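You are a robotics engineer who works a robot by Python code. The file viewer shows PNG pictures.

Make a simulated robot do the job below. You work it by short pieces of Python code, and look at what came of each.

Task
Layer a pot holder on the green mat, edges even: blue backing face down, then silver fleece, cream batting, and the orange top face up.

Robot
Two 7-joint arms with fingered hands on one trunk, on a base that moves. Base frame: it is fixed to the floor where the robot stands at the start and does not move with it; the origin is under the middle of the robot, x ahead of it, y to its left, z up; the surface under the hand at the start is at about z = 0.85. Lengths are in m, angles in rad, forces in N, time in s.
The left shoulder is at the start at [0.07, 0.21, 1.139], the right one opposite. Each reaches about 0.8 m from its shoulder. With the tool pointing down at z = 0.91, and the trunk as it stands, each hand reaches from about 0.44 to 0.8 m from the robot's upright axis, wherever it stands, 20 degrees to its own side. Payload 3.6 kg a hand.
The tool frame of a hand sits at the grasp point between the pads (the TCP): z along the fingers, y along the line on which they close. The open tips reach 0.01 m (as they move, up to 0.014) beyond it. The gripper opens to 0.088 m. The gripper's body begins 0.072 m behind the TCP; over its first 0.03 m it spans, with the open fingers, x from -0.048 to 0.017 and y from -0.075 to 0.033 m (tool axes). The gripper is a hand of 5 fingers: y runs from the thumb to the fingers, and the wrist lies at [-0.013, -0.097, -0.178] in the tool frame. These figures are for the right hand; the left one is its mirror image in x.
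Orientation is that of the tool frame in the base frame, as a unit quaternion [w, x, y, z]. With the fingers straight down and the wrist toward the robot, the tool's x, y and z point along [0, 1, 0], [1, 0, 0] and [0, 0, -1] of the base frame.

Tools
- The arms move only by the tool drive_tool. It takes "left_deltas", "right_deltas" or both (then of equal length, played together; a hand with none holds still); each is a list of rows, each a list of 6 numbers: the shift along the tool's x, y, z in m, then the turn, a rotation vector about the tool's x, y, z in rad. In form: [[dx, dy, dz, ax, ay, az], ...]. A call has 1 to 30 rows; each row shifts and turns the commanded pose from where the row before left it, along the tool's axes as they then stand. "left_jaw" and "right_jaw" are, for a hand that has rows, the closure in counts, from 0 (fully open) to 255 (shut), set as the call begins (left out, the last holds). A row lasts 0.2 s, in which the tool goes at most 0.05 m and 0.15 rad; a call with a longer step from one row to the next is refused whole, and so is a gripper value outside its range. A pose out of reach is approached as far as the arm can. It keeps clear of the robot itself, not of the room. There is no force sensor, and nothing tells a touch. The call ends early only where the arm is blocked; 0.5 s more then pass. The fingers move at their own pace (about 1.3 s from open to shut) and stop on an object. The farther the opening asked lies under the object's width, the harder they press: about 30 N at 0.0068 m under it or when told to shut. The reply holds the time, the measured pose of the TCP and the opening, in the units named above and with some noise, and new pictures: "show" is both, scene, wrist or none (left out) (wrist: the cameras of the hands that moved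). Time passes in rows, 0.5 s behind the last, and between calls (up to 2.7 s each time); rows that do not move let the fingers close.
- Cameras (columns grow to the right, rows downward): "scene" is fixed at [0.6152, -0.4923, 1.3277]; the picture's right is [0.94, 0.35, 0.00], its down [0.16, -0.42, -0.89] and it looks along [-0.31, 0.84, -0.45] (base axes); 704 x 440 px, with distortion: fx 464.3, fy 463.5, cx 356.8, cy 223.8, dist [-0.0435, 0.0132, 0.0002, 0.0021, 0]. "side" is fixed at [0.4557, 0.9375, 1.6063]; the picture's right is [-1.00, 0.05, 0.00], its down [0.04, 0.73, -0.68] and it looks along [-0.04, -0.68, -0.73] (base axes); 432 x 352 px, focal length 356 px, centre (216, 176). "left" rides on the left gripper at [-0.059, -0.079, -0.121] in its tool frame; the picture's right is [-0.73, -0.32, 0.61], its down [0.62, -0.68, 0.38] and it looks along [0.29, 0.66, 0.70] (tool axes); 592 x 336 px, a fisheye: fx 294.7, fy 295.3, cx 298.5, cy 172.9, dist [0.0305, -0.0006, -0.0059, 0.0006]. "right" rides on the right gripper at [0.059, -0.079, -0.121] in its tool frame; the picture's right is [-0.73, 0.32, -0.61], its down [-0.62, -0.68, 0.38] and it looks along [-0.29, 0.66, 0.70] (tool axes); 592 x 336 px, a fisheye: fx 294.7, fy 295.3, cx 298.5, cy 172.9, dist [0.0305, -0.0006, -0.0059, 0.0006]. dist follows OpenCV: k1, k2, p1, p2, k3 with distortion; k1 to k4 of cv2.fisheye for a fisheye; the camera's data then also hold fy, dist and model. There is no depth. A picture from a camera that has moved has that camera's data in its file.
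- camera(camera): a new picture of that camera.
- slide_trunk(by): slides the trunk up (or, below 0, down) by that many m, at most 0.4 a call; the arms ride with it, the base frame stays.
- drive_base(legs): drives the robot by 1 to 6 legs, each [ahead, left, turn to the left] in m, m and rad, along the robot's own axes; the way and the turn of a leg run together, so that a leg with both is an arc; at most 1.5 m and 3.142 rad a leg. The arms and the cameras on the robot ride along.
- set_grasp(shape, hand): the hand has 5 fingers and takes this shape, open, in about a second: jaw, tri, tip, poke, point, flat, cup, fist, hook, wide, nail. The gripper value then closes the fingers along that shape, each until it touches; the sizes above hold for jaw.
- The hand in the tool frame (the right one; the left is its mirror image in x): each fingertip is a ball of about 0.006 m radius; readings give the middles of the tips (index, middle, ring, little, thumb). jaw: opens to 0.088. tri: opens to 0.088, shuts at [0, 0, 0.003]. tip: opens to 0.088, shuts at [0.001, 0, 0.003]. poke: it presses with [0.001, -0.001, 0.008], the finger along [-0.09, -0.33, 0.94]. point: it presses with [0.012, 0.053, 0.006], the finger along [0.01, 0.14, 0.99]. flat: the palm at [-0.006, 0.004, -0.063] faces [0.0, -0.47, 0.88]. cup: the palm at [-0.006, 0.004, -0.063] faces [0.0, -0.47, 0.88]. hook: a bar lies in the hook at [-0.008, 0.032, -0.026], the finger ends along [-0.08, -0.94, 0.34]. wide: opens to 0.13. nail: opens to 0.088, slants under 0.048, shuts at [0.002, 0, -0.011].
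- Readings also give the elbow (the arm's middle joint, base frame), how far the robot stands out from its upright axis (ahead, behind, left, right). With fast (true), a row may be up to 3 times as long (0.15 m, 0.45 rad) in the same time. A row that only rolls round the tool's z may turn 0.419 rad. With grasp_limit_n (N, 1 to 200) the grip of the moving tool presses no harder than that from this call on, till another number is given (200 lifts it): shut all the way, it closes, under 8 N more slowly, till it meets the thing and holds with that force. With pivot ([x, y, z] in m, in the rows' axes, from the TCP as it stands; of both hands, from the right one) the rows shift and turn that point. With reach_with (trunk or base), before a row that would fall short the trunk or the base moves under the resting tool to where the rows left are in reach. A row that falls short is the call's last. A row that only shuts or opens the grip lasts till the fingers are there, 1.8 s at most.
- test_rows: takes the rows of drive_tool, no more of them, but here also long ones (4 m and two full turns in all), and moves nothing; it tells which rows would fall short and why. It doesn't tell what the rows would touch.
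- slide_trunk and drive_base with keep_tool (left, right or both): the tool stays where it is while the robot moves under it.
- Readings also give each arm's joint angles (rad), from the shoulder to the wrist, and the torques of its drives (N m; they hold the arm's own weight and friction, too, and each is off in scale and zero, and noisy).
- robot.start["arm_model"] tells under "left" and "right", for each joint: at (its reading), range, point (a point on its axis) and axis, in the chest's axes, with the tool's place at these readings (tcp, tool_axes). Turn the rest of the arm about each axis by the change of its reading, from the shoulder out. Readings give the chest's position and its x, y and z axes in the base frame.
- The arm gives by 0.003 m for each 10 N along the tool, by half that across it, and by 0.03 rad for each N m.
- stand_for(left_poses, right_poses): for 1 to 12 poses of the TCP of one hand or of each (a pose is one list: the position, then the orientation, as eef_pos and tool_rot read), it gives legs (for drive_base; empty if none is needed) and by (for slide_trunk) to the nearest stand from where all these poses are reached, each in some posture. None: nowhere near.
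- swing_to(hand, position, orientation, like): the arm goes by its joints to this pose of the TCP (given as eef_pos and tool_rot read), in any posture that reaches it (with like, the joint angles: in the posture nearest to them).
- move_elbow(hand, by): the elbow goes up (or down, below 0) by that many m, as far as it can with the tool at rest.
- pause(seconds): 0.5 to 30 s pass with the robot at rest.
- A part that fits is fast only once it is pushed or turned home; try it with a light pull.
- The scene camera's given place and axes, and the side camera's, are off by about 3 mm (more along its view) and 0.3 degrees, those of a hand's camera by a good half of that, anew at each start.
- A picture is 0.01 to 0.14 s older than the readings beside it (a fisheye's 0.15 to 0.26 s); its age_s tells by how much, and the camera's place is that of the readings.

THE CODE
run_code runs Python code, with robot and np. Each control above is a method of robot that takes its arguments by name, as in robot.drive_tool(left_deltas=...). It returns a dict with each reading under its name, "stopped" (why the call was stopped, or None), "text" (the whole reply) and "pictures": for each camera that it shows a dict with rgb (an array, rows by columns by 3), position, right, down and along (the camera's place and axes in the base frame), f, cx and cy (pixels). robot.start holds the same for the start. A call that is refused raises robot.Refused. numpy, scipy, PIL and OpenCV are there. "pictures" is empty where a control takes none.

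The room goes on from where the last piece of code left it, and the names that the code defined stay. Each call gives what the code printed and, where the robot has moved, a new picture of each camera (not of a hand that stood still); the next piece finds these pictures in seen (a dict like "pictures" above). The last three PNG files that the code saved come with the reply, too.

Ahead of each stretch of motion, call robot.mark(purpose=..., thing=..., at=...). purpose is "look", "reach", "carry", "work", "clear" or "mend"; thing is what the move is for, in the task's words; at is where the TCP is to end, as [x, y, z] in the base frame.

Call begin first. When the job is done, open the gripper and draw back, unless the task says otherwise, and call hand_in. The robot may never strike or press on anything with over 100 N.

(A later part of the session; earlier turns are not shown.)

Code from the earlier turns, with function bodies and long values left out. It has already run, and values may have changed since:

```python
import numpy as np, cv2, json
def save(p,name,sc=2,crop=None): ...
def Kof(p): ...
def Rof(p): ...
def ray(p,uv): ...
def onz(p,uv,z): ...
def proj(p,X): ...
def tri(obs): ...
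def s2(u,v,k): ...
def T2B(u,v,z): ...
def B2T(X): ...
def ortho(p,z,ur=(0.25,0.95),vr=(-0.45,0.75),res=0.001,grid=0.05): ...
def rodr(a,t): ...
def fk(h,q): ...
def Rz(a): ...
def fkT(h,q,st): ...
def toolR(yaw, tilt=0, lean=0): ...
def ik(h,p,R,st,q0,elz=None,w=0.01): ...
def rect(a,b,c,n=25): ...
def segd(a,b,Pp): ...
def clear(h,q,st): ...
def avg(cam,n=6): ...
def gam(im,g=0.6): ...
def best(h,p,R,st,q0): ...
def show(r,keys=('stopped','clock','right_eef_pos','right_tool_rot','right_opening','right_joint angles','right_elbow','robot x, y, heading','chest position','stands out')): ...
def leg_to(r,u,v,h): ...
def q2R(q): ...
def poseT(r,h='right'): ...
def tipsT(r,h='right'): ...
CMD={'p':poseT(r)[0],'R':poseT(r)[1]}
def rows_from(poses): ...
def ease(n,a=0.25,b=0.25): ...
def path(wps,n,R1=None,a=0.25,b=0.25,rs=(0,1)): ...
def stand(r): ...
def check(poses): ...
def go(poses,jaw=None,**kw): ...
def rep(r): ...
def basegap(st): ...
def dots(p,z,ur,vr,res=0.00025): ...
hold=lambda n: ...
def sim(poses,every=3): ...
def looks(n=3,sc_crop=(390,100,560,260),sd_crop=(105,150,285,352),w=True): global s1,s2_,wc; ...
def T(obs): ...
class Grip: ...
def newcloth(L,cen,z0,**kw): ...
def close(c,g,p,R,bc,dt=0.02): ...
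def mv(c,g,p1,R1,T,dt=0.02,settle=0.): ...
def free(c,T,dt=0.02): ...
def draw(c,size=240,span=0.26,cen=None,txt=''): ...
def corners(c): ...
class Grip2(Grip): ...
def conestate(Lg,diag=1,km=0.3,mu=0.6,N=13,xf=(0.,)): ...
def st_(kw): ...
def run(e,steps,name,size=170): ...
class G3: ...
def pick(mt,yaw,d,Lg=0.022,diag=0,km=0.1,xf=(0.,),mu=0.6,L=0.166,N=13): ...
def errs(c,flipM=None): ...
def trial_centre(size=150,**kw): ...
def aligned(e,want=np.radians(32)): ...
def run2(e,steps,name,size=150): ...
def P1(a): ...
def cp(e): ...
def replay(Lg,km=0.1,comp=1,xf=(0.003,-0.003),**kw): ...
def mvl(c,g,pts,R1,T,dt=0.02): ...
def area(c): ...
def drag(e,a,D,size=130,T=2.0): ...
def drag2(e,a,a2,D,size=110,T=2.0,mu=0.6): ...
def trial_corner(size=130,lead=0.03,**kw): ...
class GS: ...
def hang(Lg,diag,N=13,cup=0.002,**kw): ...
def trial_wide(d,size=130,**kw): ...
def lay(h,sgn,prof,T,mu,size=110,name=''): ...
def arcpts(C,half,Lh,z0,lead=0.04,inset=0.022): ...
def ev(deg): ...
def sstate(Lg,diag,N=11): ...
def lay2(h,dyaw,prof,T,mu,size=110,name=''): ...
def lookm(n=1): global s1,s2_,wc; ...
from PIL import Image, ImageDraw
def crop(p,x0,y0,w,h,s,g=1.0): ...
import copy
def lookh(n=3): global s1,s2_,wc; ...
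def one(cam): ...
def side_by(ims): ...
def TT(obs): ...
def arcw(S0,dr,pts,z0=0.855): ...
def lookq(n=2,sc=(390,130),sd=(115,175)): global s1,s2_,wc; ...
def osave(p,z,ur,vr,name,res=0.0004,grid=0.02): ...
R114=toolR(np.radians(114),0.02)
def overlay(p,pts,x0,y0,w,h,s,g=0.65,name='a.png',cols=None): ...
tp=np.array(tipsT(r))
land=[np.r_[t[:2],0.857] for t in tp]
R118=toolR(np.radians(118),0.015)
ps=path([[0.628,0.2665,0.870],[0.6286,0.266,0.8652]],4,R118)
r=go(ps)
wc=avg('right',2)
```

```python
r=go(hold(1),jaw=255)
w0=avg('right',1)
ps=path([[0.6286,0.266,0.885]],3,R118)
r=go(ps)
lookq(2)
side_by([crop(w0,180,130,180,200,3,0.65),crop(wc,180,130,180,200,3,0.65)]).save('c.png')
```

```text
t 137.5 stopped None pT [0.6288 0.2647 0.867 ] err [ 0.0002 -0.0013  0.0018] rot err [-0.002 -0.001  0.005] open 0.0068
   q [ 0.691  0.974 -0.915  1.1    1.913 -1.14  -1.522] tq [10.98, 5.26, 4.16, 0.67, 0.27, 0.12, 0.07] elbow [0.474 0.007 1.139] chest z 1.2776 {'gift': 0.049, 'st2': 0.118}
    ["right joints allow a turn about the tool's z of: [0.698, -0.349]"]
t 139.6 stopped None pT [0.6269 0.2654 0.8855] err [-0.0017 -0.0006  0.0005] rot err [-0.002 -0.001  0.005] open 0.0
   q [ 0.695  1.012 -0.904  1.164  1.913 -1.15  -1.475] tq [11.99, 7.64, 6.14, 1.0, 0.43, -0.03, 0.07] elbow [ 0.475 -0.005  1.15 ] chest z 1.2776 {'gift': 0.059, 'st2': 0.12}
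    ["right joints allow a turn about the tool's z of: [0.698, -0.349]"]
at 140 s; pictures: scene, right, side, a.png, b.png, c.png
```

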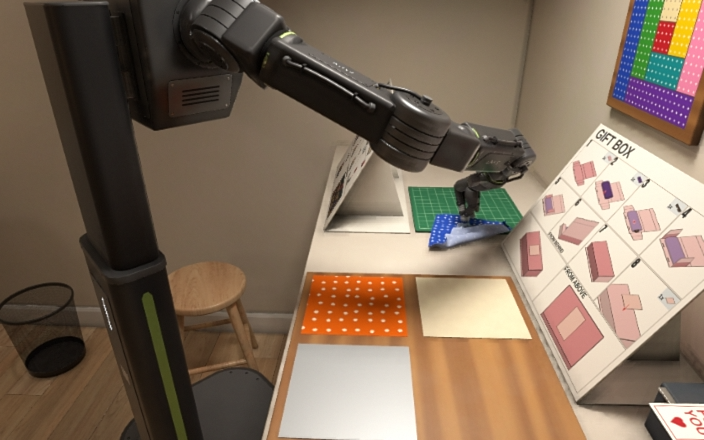

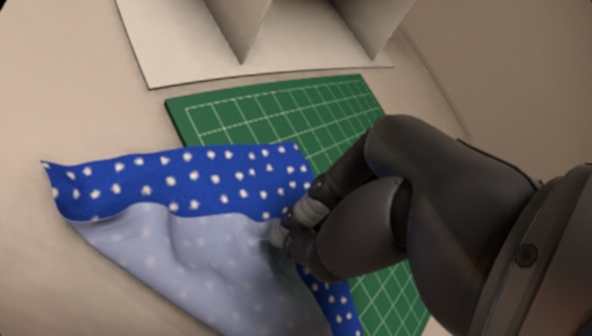

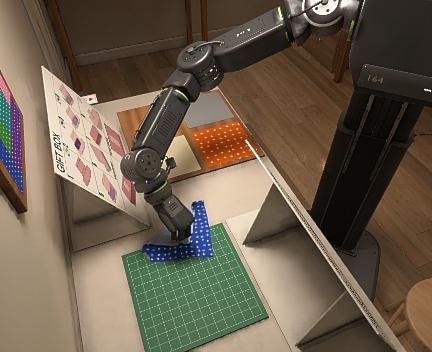

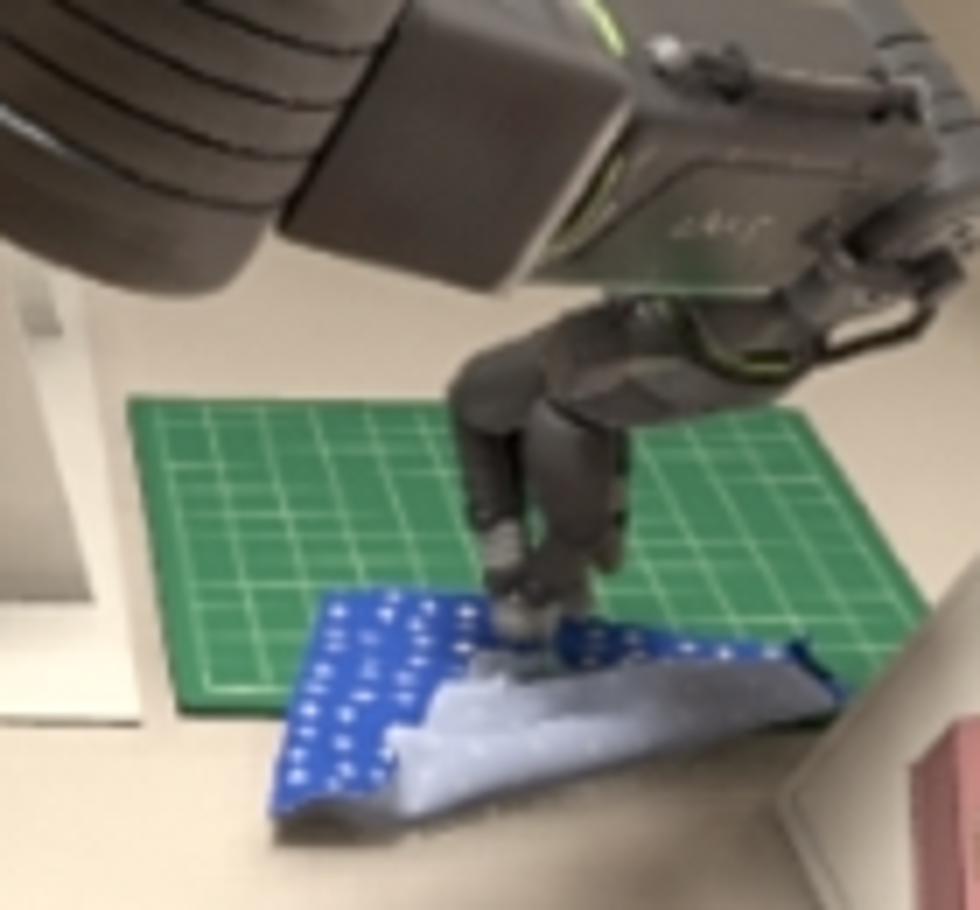

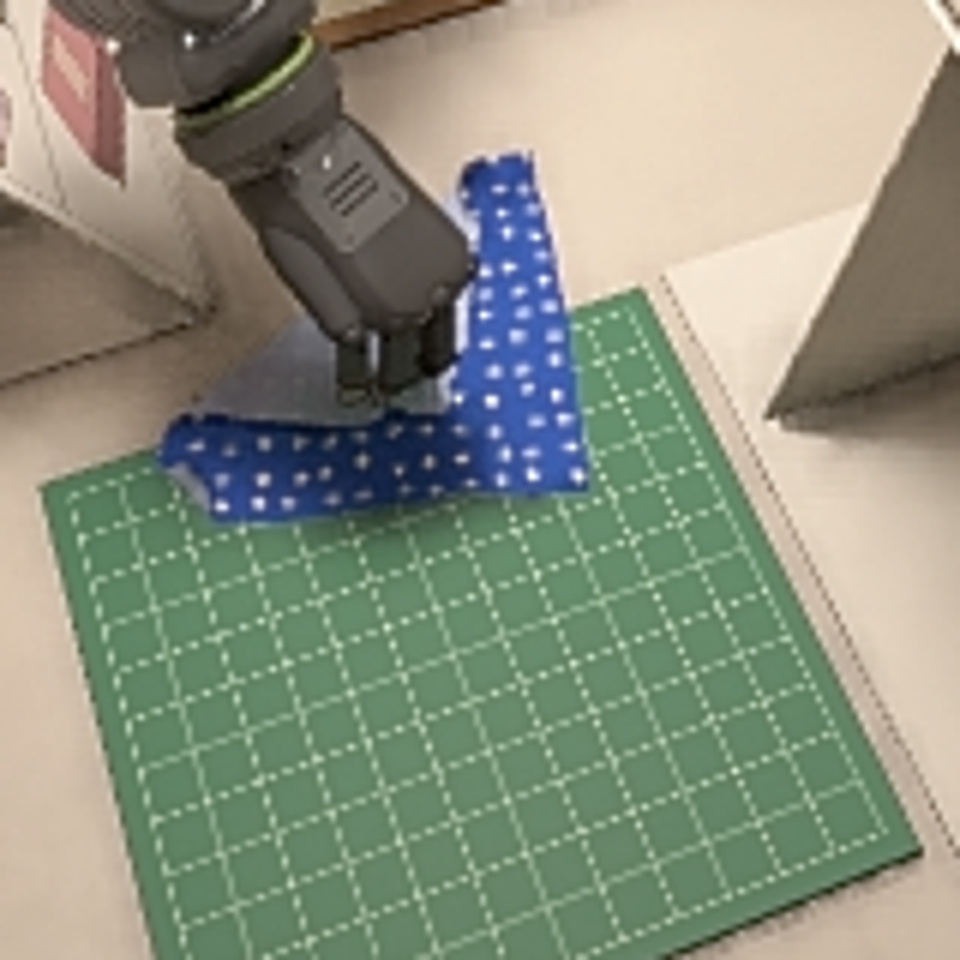

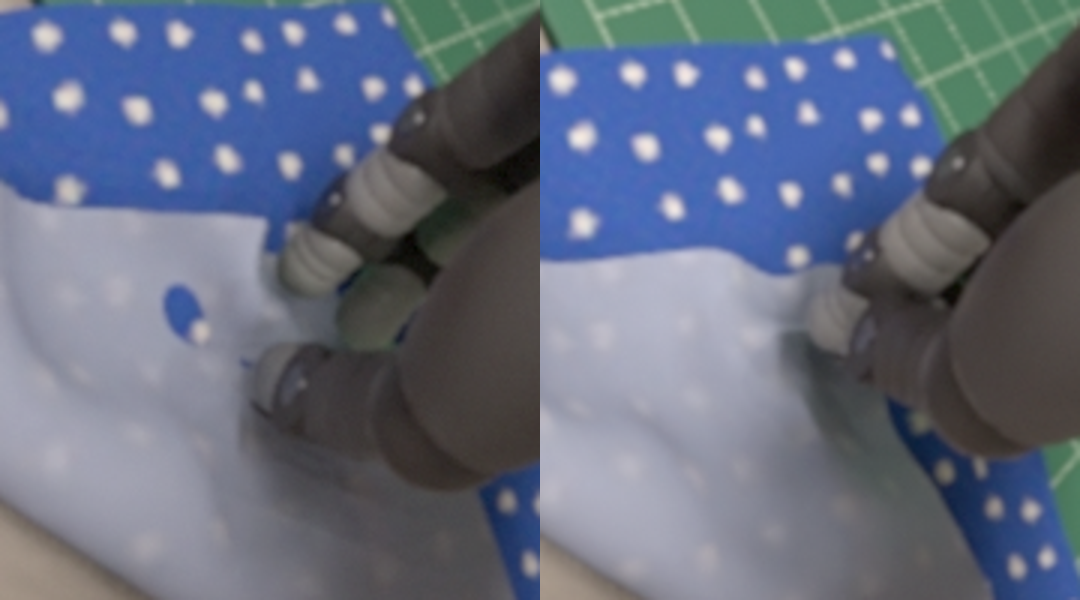

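```python
s1=avg('scene',6); s2_=avg('side',6); wc=avg('right',4)
crop(s1,435,205,60,45,16,0.85).save('a.png')
crop(s2_,160,225,50,40,18,0.7).save('b.png')
crop(wc,190,180,160,150,6,0.6).save('c.png')
for z in (0.857,0.862,0.867):
    print(z,B2T(onz(s2_,(115+450/6,175+413/6),z)).round(4), B2T(onz(wc,(180+(720-540)/3,130+248/3),z)).round(4),B2T(onz(wc,(180+(775-540)/3,130+275/3),z)).round(4),B2T(onz(wc,(180+(840-540)/3,130+265/3),z)).round(4))
```

```text
0.857 [[0.6172 0.2843 0.857 ]] [[0.6081 0.2599 0.857 ]] [[0.6181 0.2683 0.857 ]] [[0.6233 0.2843 0.857 ]]
0.862 [[0.618  0.2874 0.862 ]] [[0.6083 0.2567 0.862 ]] [[0.618  0.2647 0.862 ]] [[0.623  0.2802 0.862 ]]
0.867 [[0.6188 0.2904 0.867 ]] [[0.6086 0.2534 0.867 ]] [[0.6179 0.2612 0.867 ]] [[0.6227 0.2761 0.867 ]]
at 140 s; pictures: a.png, b.png, c.png
```

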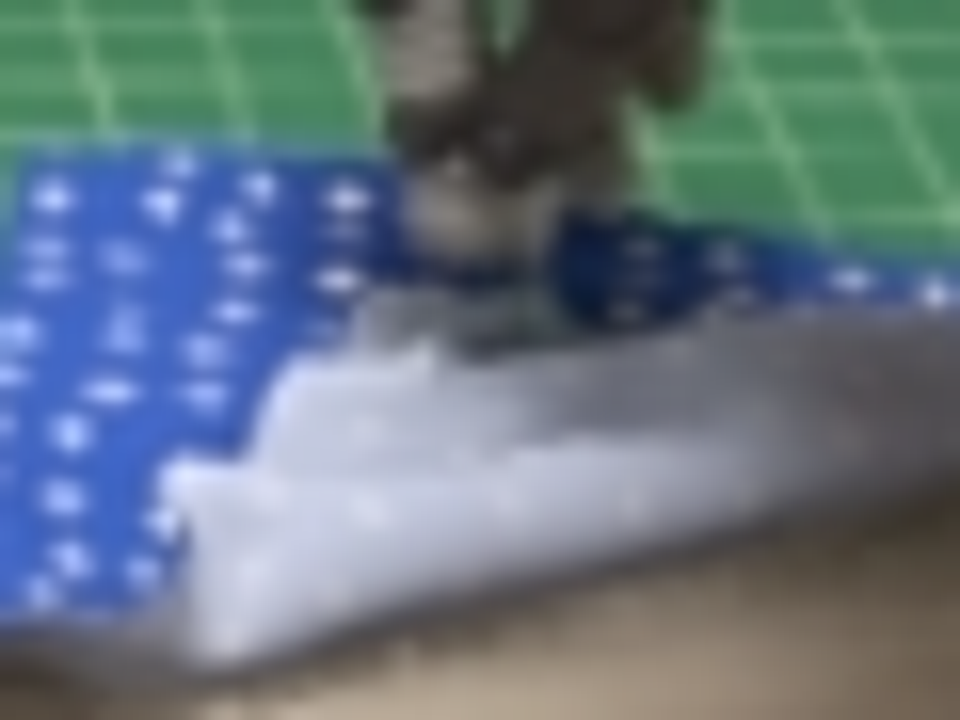

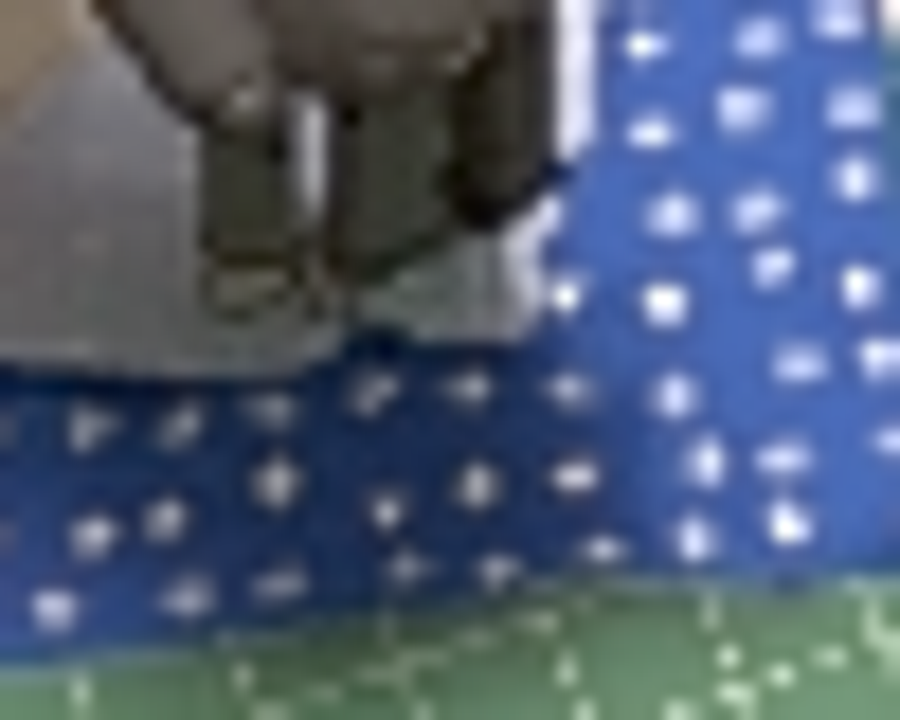

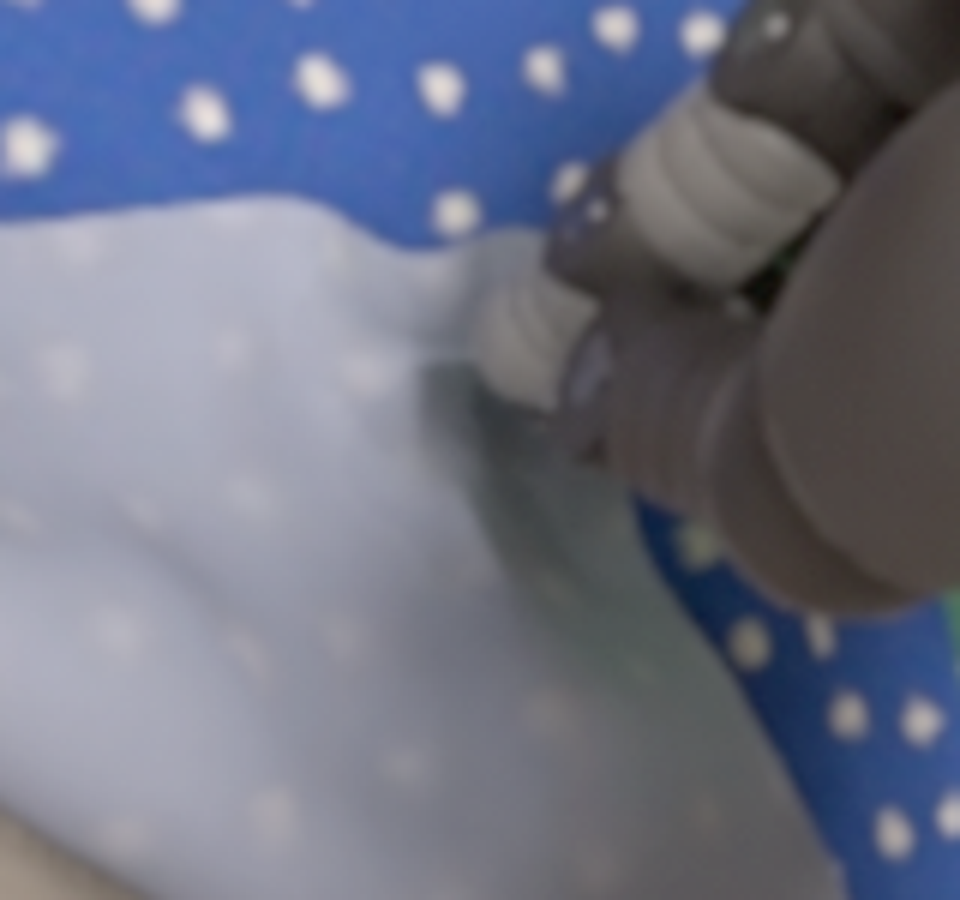

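```python
L0=np.array([0.6361,0.2523,0.8650]); e118=np.r_[ev(118)[:2],0]
R118=toolR(np.radians(118),0.01)
ps=path([[0.635,0.2545,0.880],L0],5,R118)
sv=copy.deepcopy(CMD); CMD['p'],CMD['R']=ps[-1][0].copy(),ps[-1][1].copy()
ps2=path([L0+e118*0.033],5,R118); CMD.update(sv)
sim(ps+ps2,3)
r=go(ps+ps2,jaw=143); print(np.array(tipsT(r)))
lookq(2); crop(wc,160,100,240,236,4,0.65).save('c.png')
```

```text
[0.64 0.25 0.88] e0.000 m0.37 g0.04 s0.14
[0.63 0.26 0.86] e0.000 m0.39 g0.04 s0.13
[0.62 0.28 0.86] e0.000 m0.44 g0.05 s0.11
[0.62 0.28 0.86] e0.000 m0.44 g0.05 s0.11
t 142.1 stopped None pT [0.6199 0.2818 0.8657] err [-0.0007  0.0004  0.0007] rot err [ 0.003 -0.003  0.003] open 0.0385
   q [ 0.691  0.953 -0.908  1.134  1.866 -1.121 -1.464] tq [10.25, 5.08, 4.23, 0.85, 0.26, 0.06, 0.06] elbow [0.475 0.007 1.14 ] chest z 1.2768 {'gift': 0.057, 'st2': 0.105}
    ["right joints allow a turn about the tool's z of: [0.698, -0.524]"]
[[0.6039 0.3012 0.8619]
 [0.6173 0.3077 0.8632]
 [0.6288 0.3162 0.8658]
 [0.6385 0.3217 0.8754]
 [0.6327 0.2577 0.864 ]]
at 142 s; pictures: scene, right, side, a.png, b.png, c.png
```

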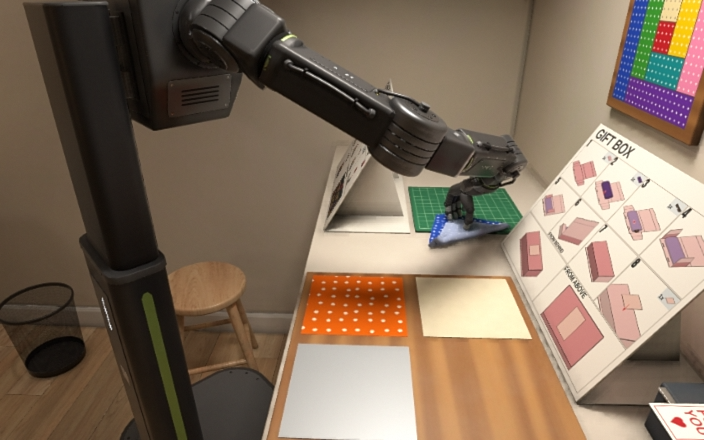

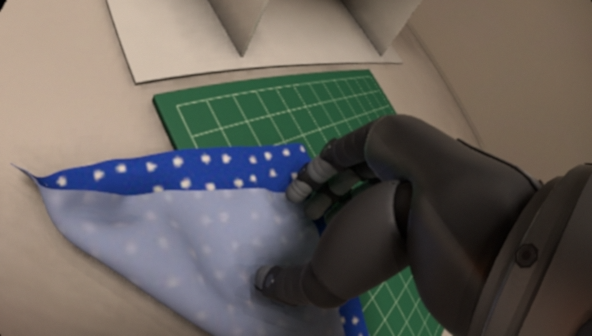

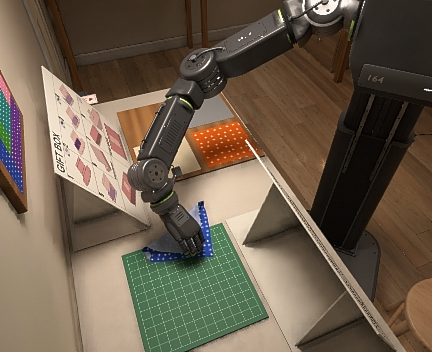

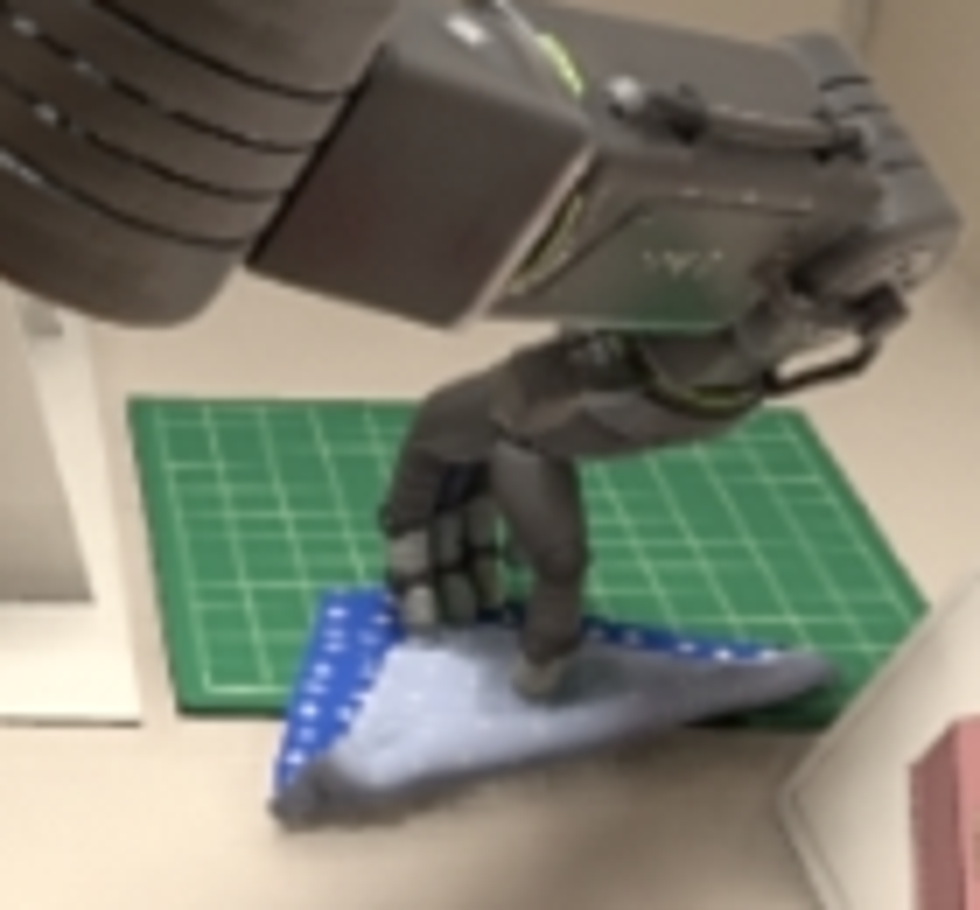

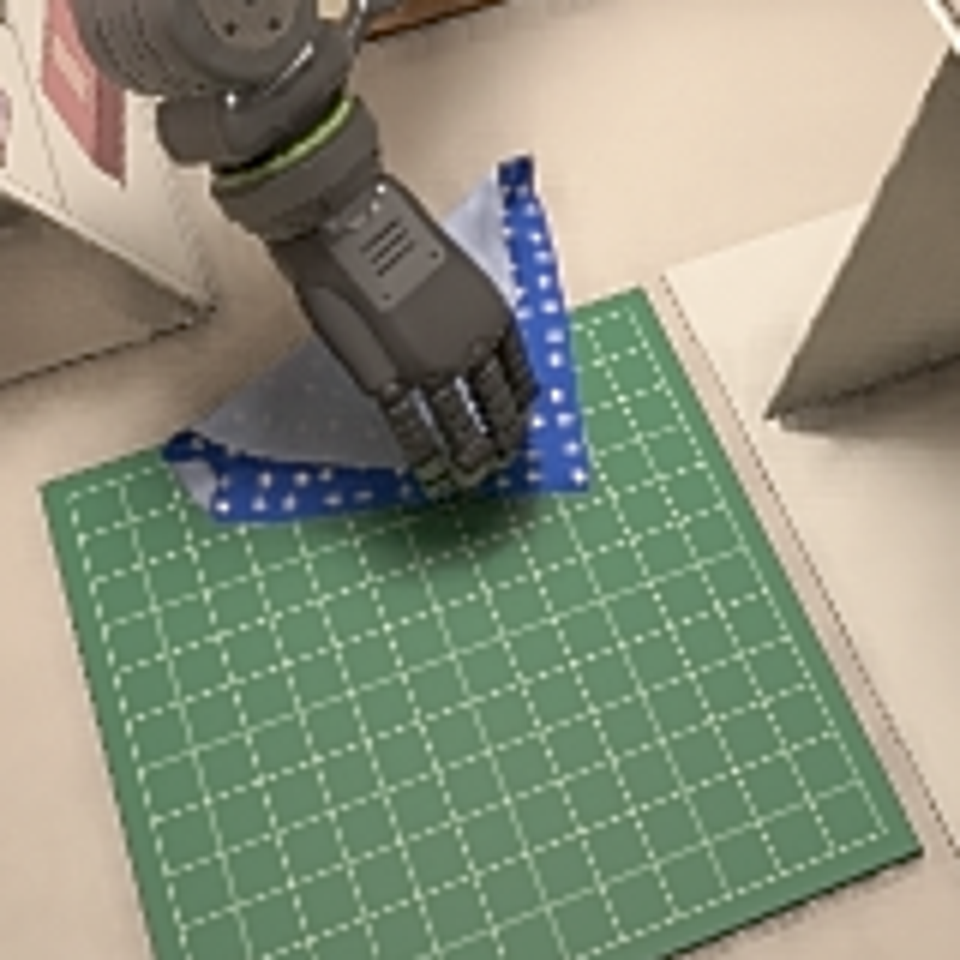

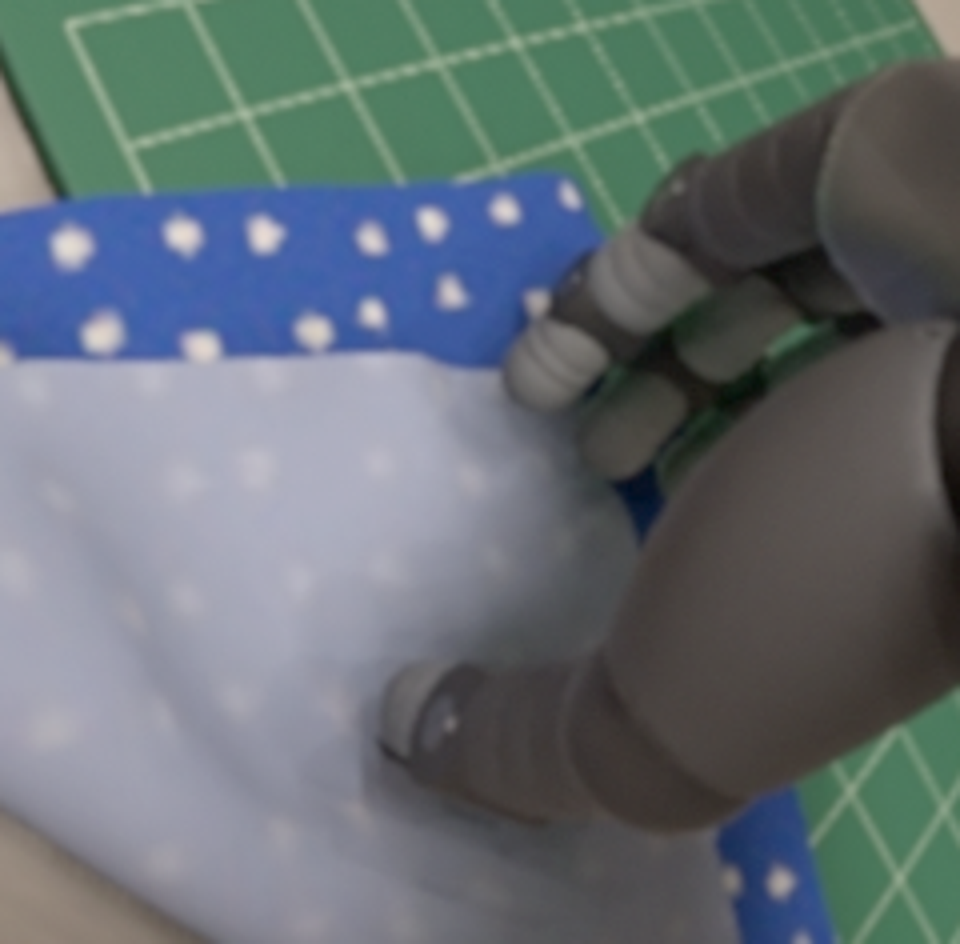

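```python
R118=toolR(np.radians(118),0.035)
p_=CMD['p'].copy(); p_[2]=0.8644
r=go(path([p_],1,R118)+[(p_.copy(),R118)]*7,jaw=255)
w0=avg('right',1)
ps=path([p_+np.array([0.002,-0.004,0.022])],3,R118)
r=go(ps)
lookq(2)
side_by([crop(w0,180,130,180,200,3,0.65),crop(wc,180,130,180,200,3,0.65)]).save('c.png')
```

```text
t 144.5 stopped None pT [0.6202 0.2812 0.8654] err [-0.0004 -0.0002  0.001 ] rot err [ 0.008 -0.003  0.003] open 0.0017
   q [ 0.681  0.951 -0.895  1.122  1.887 -1.124 -1.487] tq [10.41, 5.89, 4.67, 0.89, 0.4, 0.08, 0.05] elbow [0.473 0.012 1.138] chest z 1.2767 {'gift': 0.054, 'st2': 0.106}
    ["right joints allow a turn about the tool's z of: [0.698, -0.524]"]
t 145.9 stopped None pT [0.6226 0.2773 0.8852] err [-0.     -0.0001 -0.0012] rot err [ 0.006 -0.004  0.003] open 0.0001
   q [ 0.702  0.995 -0.909  1.171  1.911 -1.134 -1.461] tq [12.91, 7.49, 5.72, 0.82, 0.48, -0.03, 0.09] elbow [0.475 0.003 1.148] chest z 1.2784 {'gift': 0.062, 'st2': 0.112}
    ["right joints allow a turn about the tool's z of: [0.698, -0.349]"]
at 146 s; pictures: scene, right, side, a.png, b.png, c.png
```

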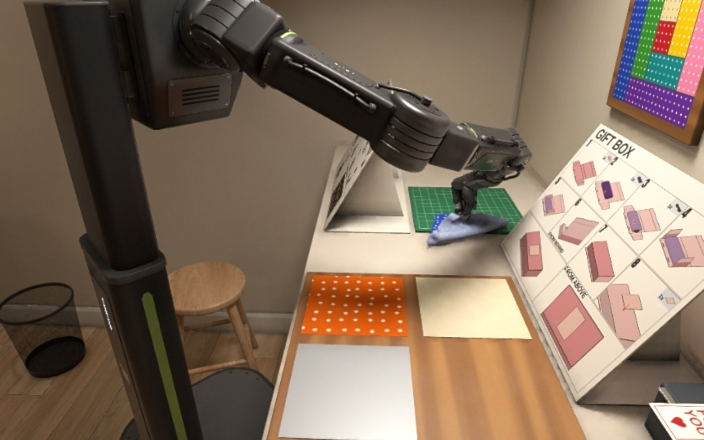

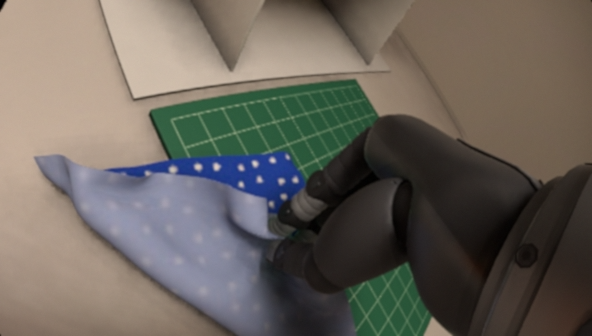

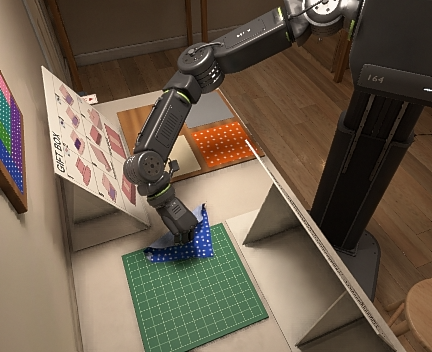

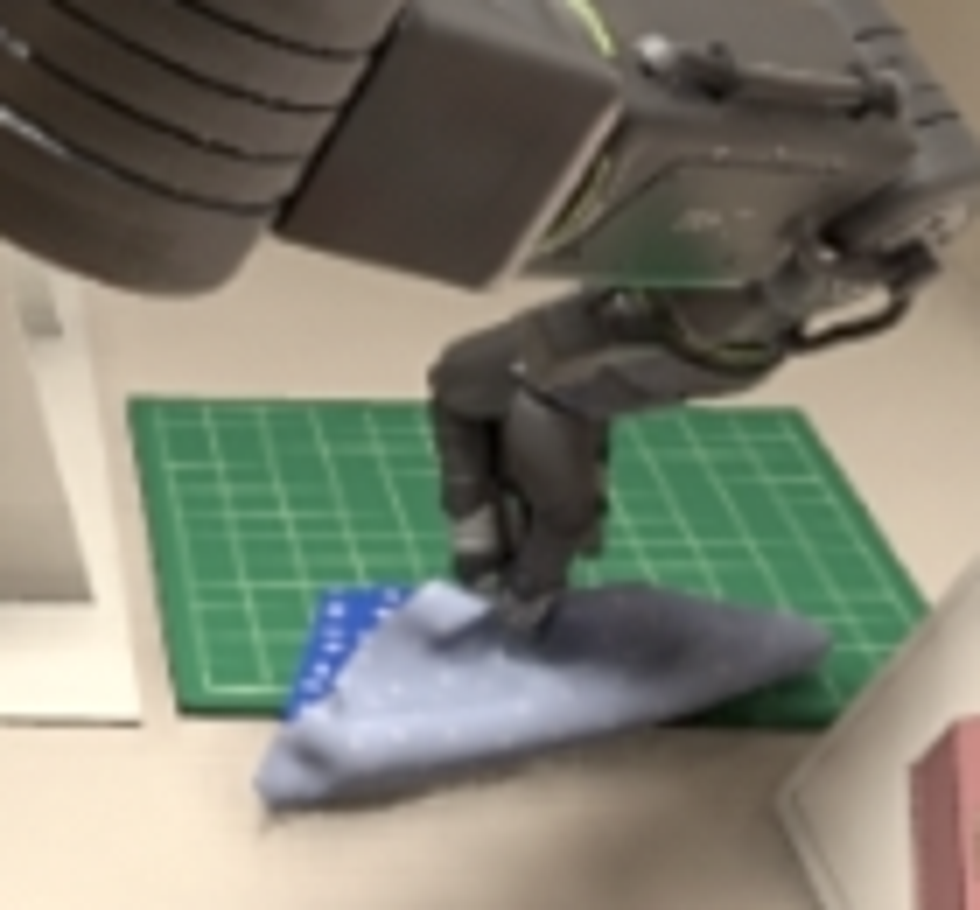

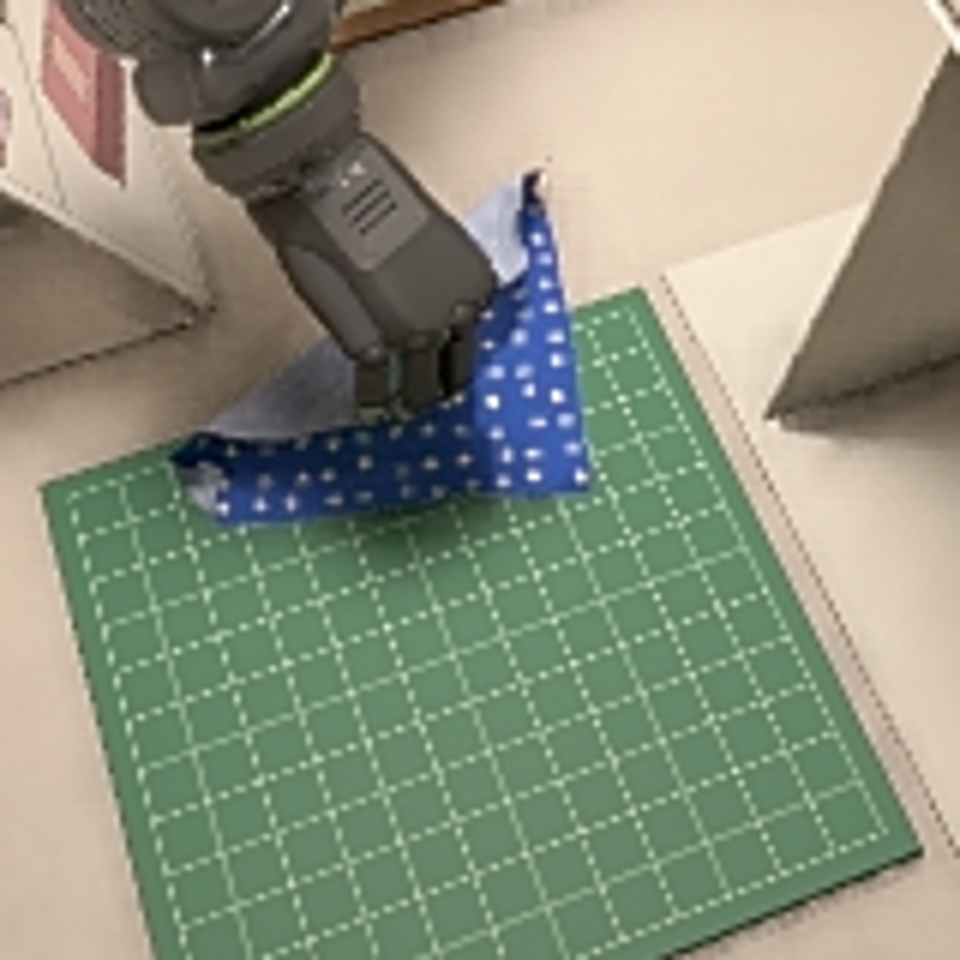

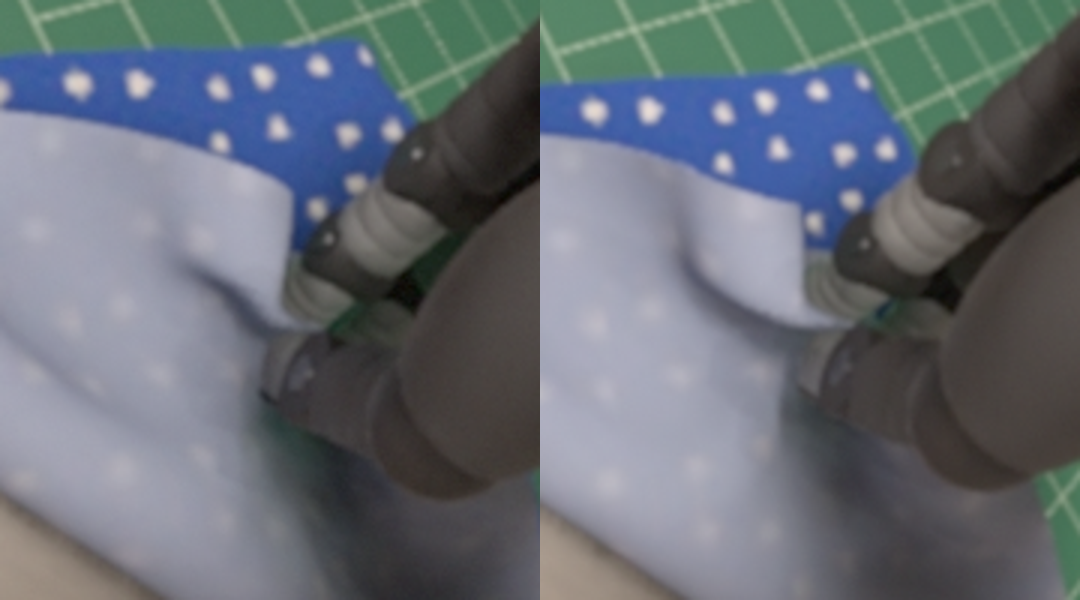

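```python
R100=toolR(np.radians(102))
ps=path([[0.635,0.25,0.922],[0.652,0.20,0.937],[0.662,0.155,0.945],[0.66,0.125,0.99]],16,R100,rs=(0.3,1))
sim(ps,3); check(ps)
```

```text
[0.63 0.27 0.9 ] e0.000 m0.37 g0.06 s0.13
[0.64 0.23 0.93] e0.000 m0.37 g0.06 s0.16
[0.66 0.18 0.94] e0.000 m0.38 g0.04 s0.19
[0.66 0.14 0.96] e0.000 m0.39 g0.05 s0.21
[0.66 0.13 0.99] e0.000 m0.37 g0.06 s0.21
[0.66 0.12 0.99] e0.000 m0.37 g0.07 s0.21
max step 0.0171 0.034
every row is in reach
right fingertips at the last pose, as now bent (base frame): [[0.58, 0.324, 0.987], [0.594, 0.332, 0.987], [0.605, 0.341, 0.989], [0.615, 0.349, 0.999], [0.591, 0.32, 0.987]]
at 146 s; pictures: scene, side
```

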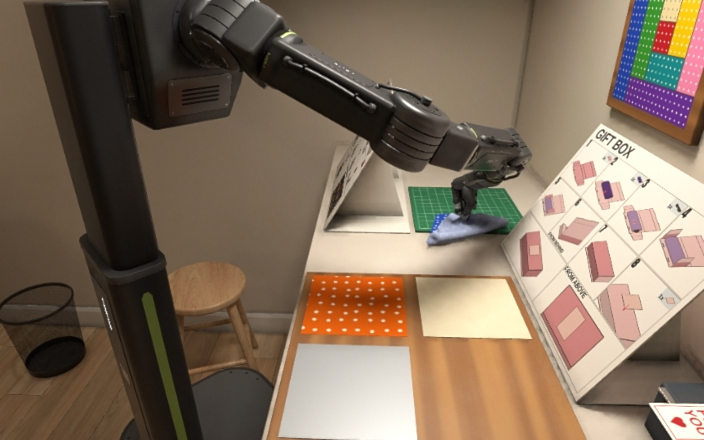

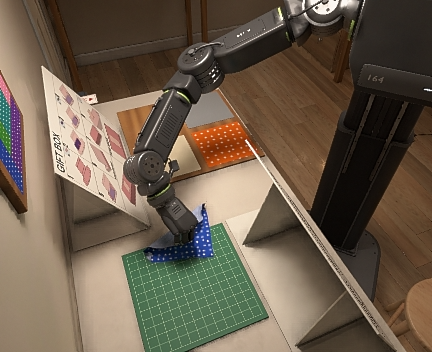

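```python
ps=path([[0.633,0.25,0.922],[0.645,0.20,0.937],[0.65,0.155,0.945],[0.642,0.125,0.985]],16,R100,rs=(0.3,1))
robot.mark(purpose="mend",thing="blue backing",at=T2B(*ps[-1][0]).round(3).tolist())
r=go(ps)
lookq(2,sc=(400,140),sd=(105,150))
```

```text
t 149.7 stopped None pT [0.6416 0.1246 0.9849] err [-0.0004 -0.0004 -0.0001] rot err [ 0.001  0.004 -0.001] open 0.0001
   q [ 0.429  1.559 -0.787  1.475  2.281 -1.009 -1.415] tq [7.77, 11.78, 6.94, -0.63, 0.42, -0.02, 0.07] elbow [ 0.441 -0.116  1.262] chest z 1.2786 {'gift': 0.083, 'st2': 0.189}
    ["right joints allow a turn about the tool's z of: [0.698, -0.349]"]
at 150 s; pictures: scene, right, side, a.png, b.png, c.png
```

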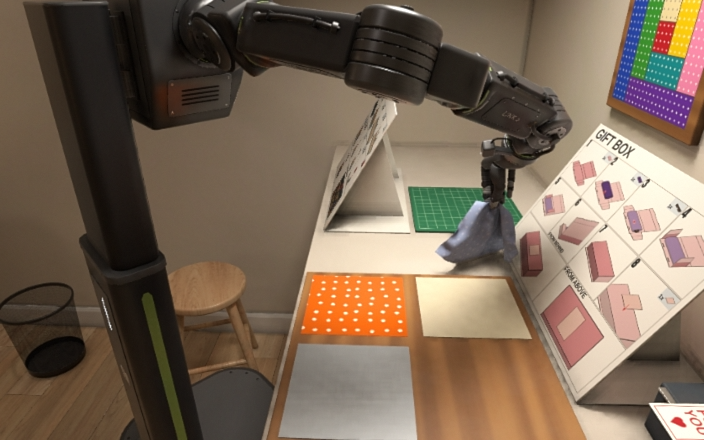

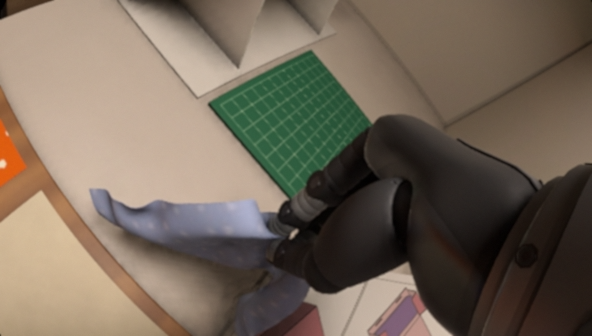

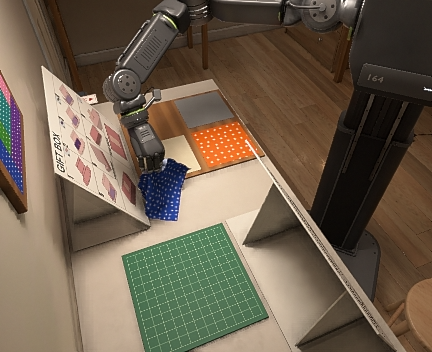

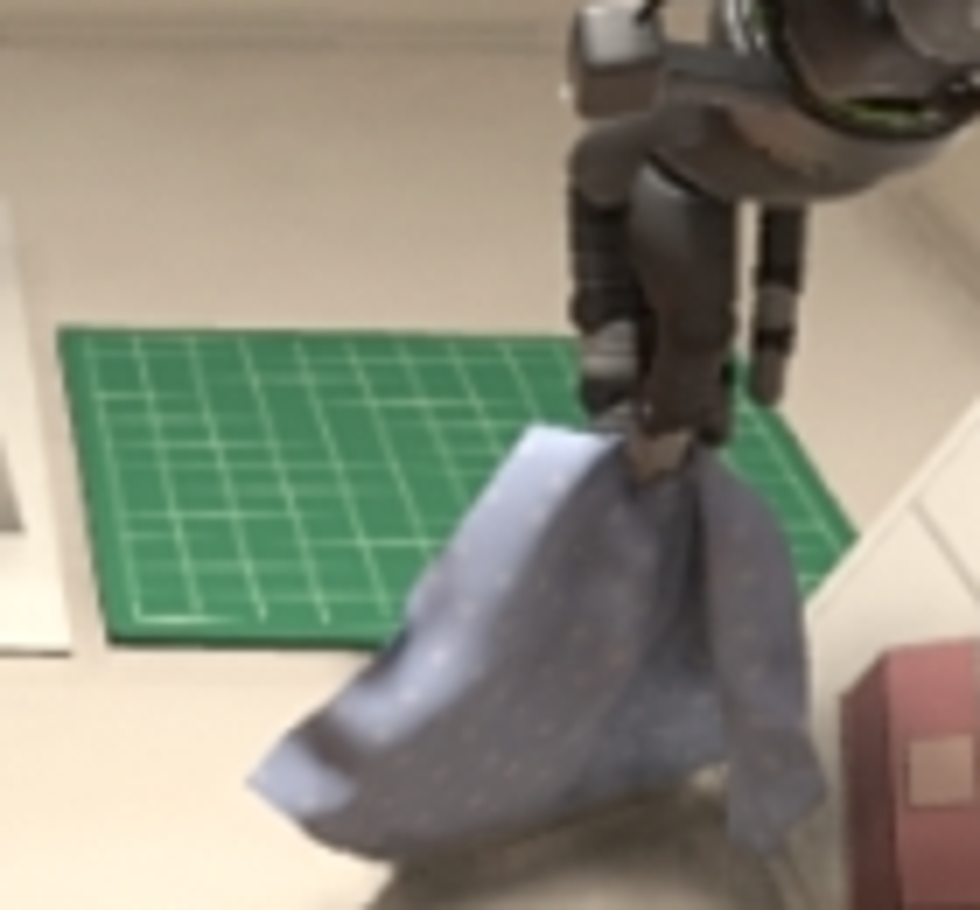

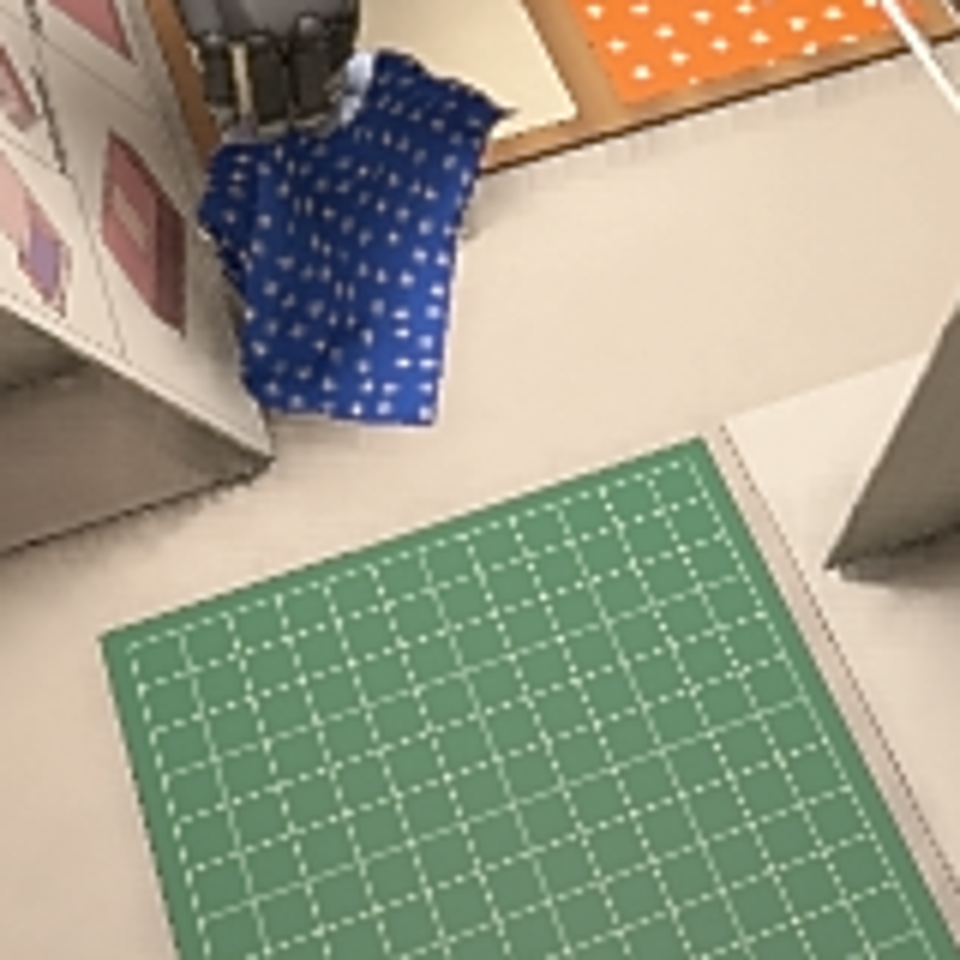

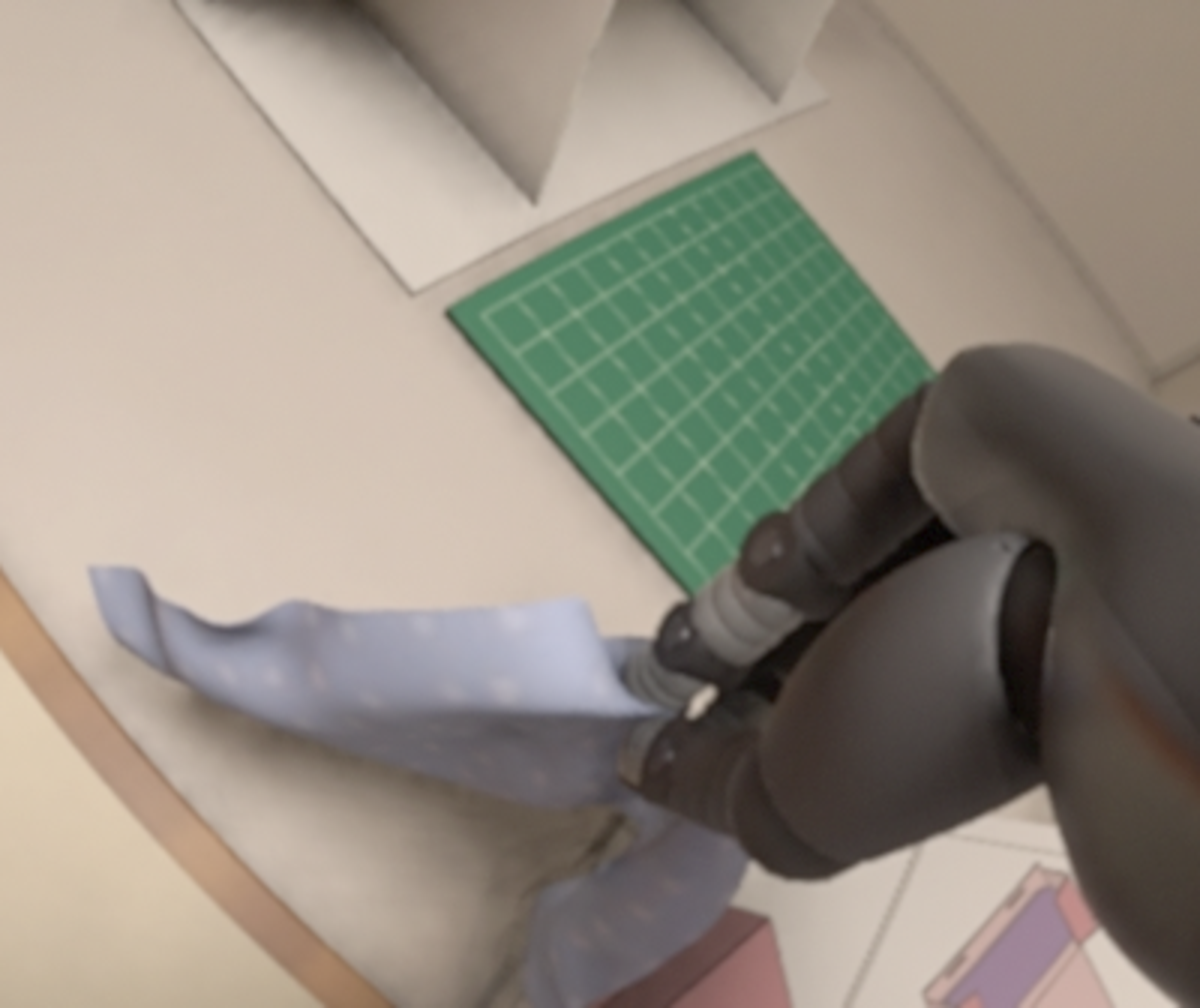

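```python
R85=toolR(np.radians(85))
ps=path([[0.615,0.13,1.045],[0.58,0.17,1.083],[0.562,0.225,1.088]],14,R85)
sim(ps,3); check(ps)
robot.mark(purpose="carry",thing="blue backing",at=T2B(*ps[-1][0]).round(3).tolist())
r=go(ps)
robot.pause(seconds=0.5)
def lookh(n=1,sc=(380,70),sd=(150,130)):
    global s1,s2_,wc
    s1=avg('scene',n); s2_=avg('side',n); wc=avg('right',n)
    crop(s1,sc[0],sc[1],150,190,5,0.8).save('a.png')
    crop(s2_,sd[0],sd[1],120,130,7,0.8).save('b.png')
    crop(wc,40,90,340,246,3,0.6).save('c.png')
lookh()
```

```text
[0.63 0.13 1.01] e0.000 m0.43 g0.10 s0.18
[0.61 0.13 1.05] e0.000 m0.51 g0.14 s0.15
[0.58 0.17 1.08] e0.000 m0.59 g0.18 s0.11
[0.56 0.21 1.09] e0.000 m0.49 g0.20 s0.07
[0.56 0.22 1.09] e0.000 m0.48 g0.20 s0.07
max step 0.0183 0.028
every row is in reach
right fingertips at the last pose, as now bent (base frame): [[0.453, 0.389, 1.085], [0.469, 0.393, 1.085], [0.482, 0.398, 1.087], [0.494, 0.402, 1.097], [0.462, 0.382, 1.085]]
t 153.3 stopped None pT [0.5605 0.225  1.0875] err [-0.0015 -0.     -0.0005] rot err [ 0.004  0.    -0.001] open 0.0001
   q [ 0.323  1.738 -0.466  2.053  1.909 -0.77  -0.429] tq [6.28, 9.3, 7.39, -0.7, 0.1, 0.3, 0.13] elbow [ 0.432 -0.126  1.32 ] chest z 1.2752 {'gift': 0.204, 'st2': 0.065}
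    ["right joints allow a turn about the tool's z of: [2.793, -0.698]"]
at 154 s; pictures: scene, right, side, a.png, b.png, c.png
```

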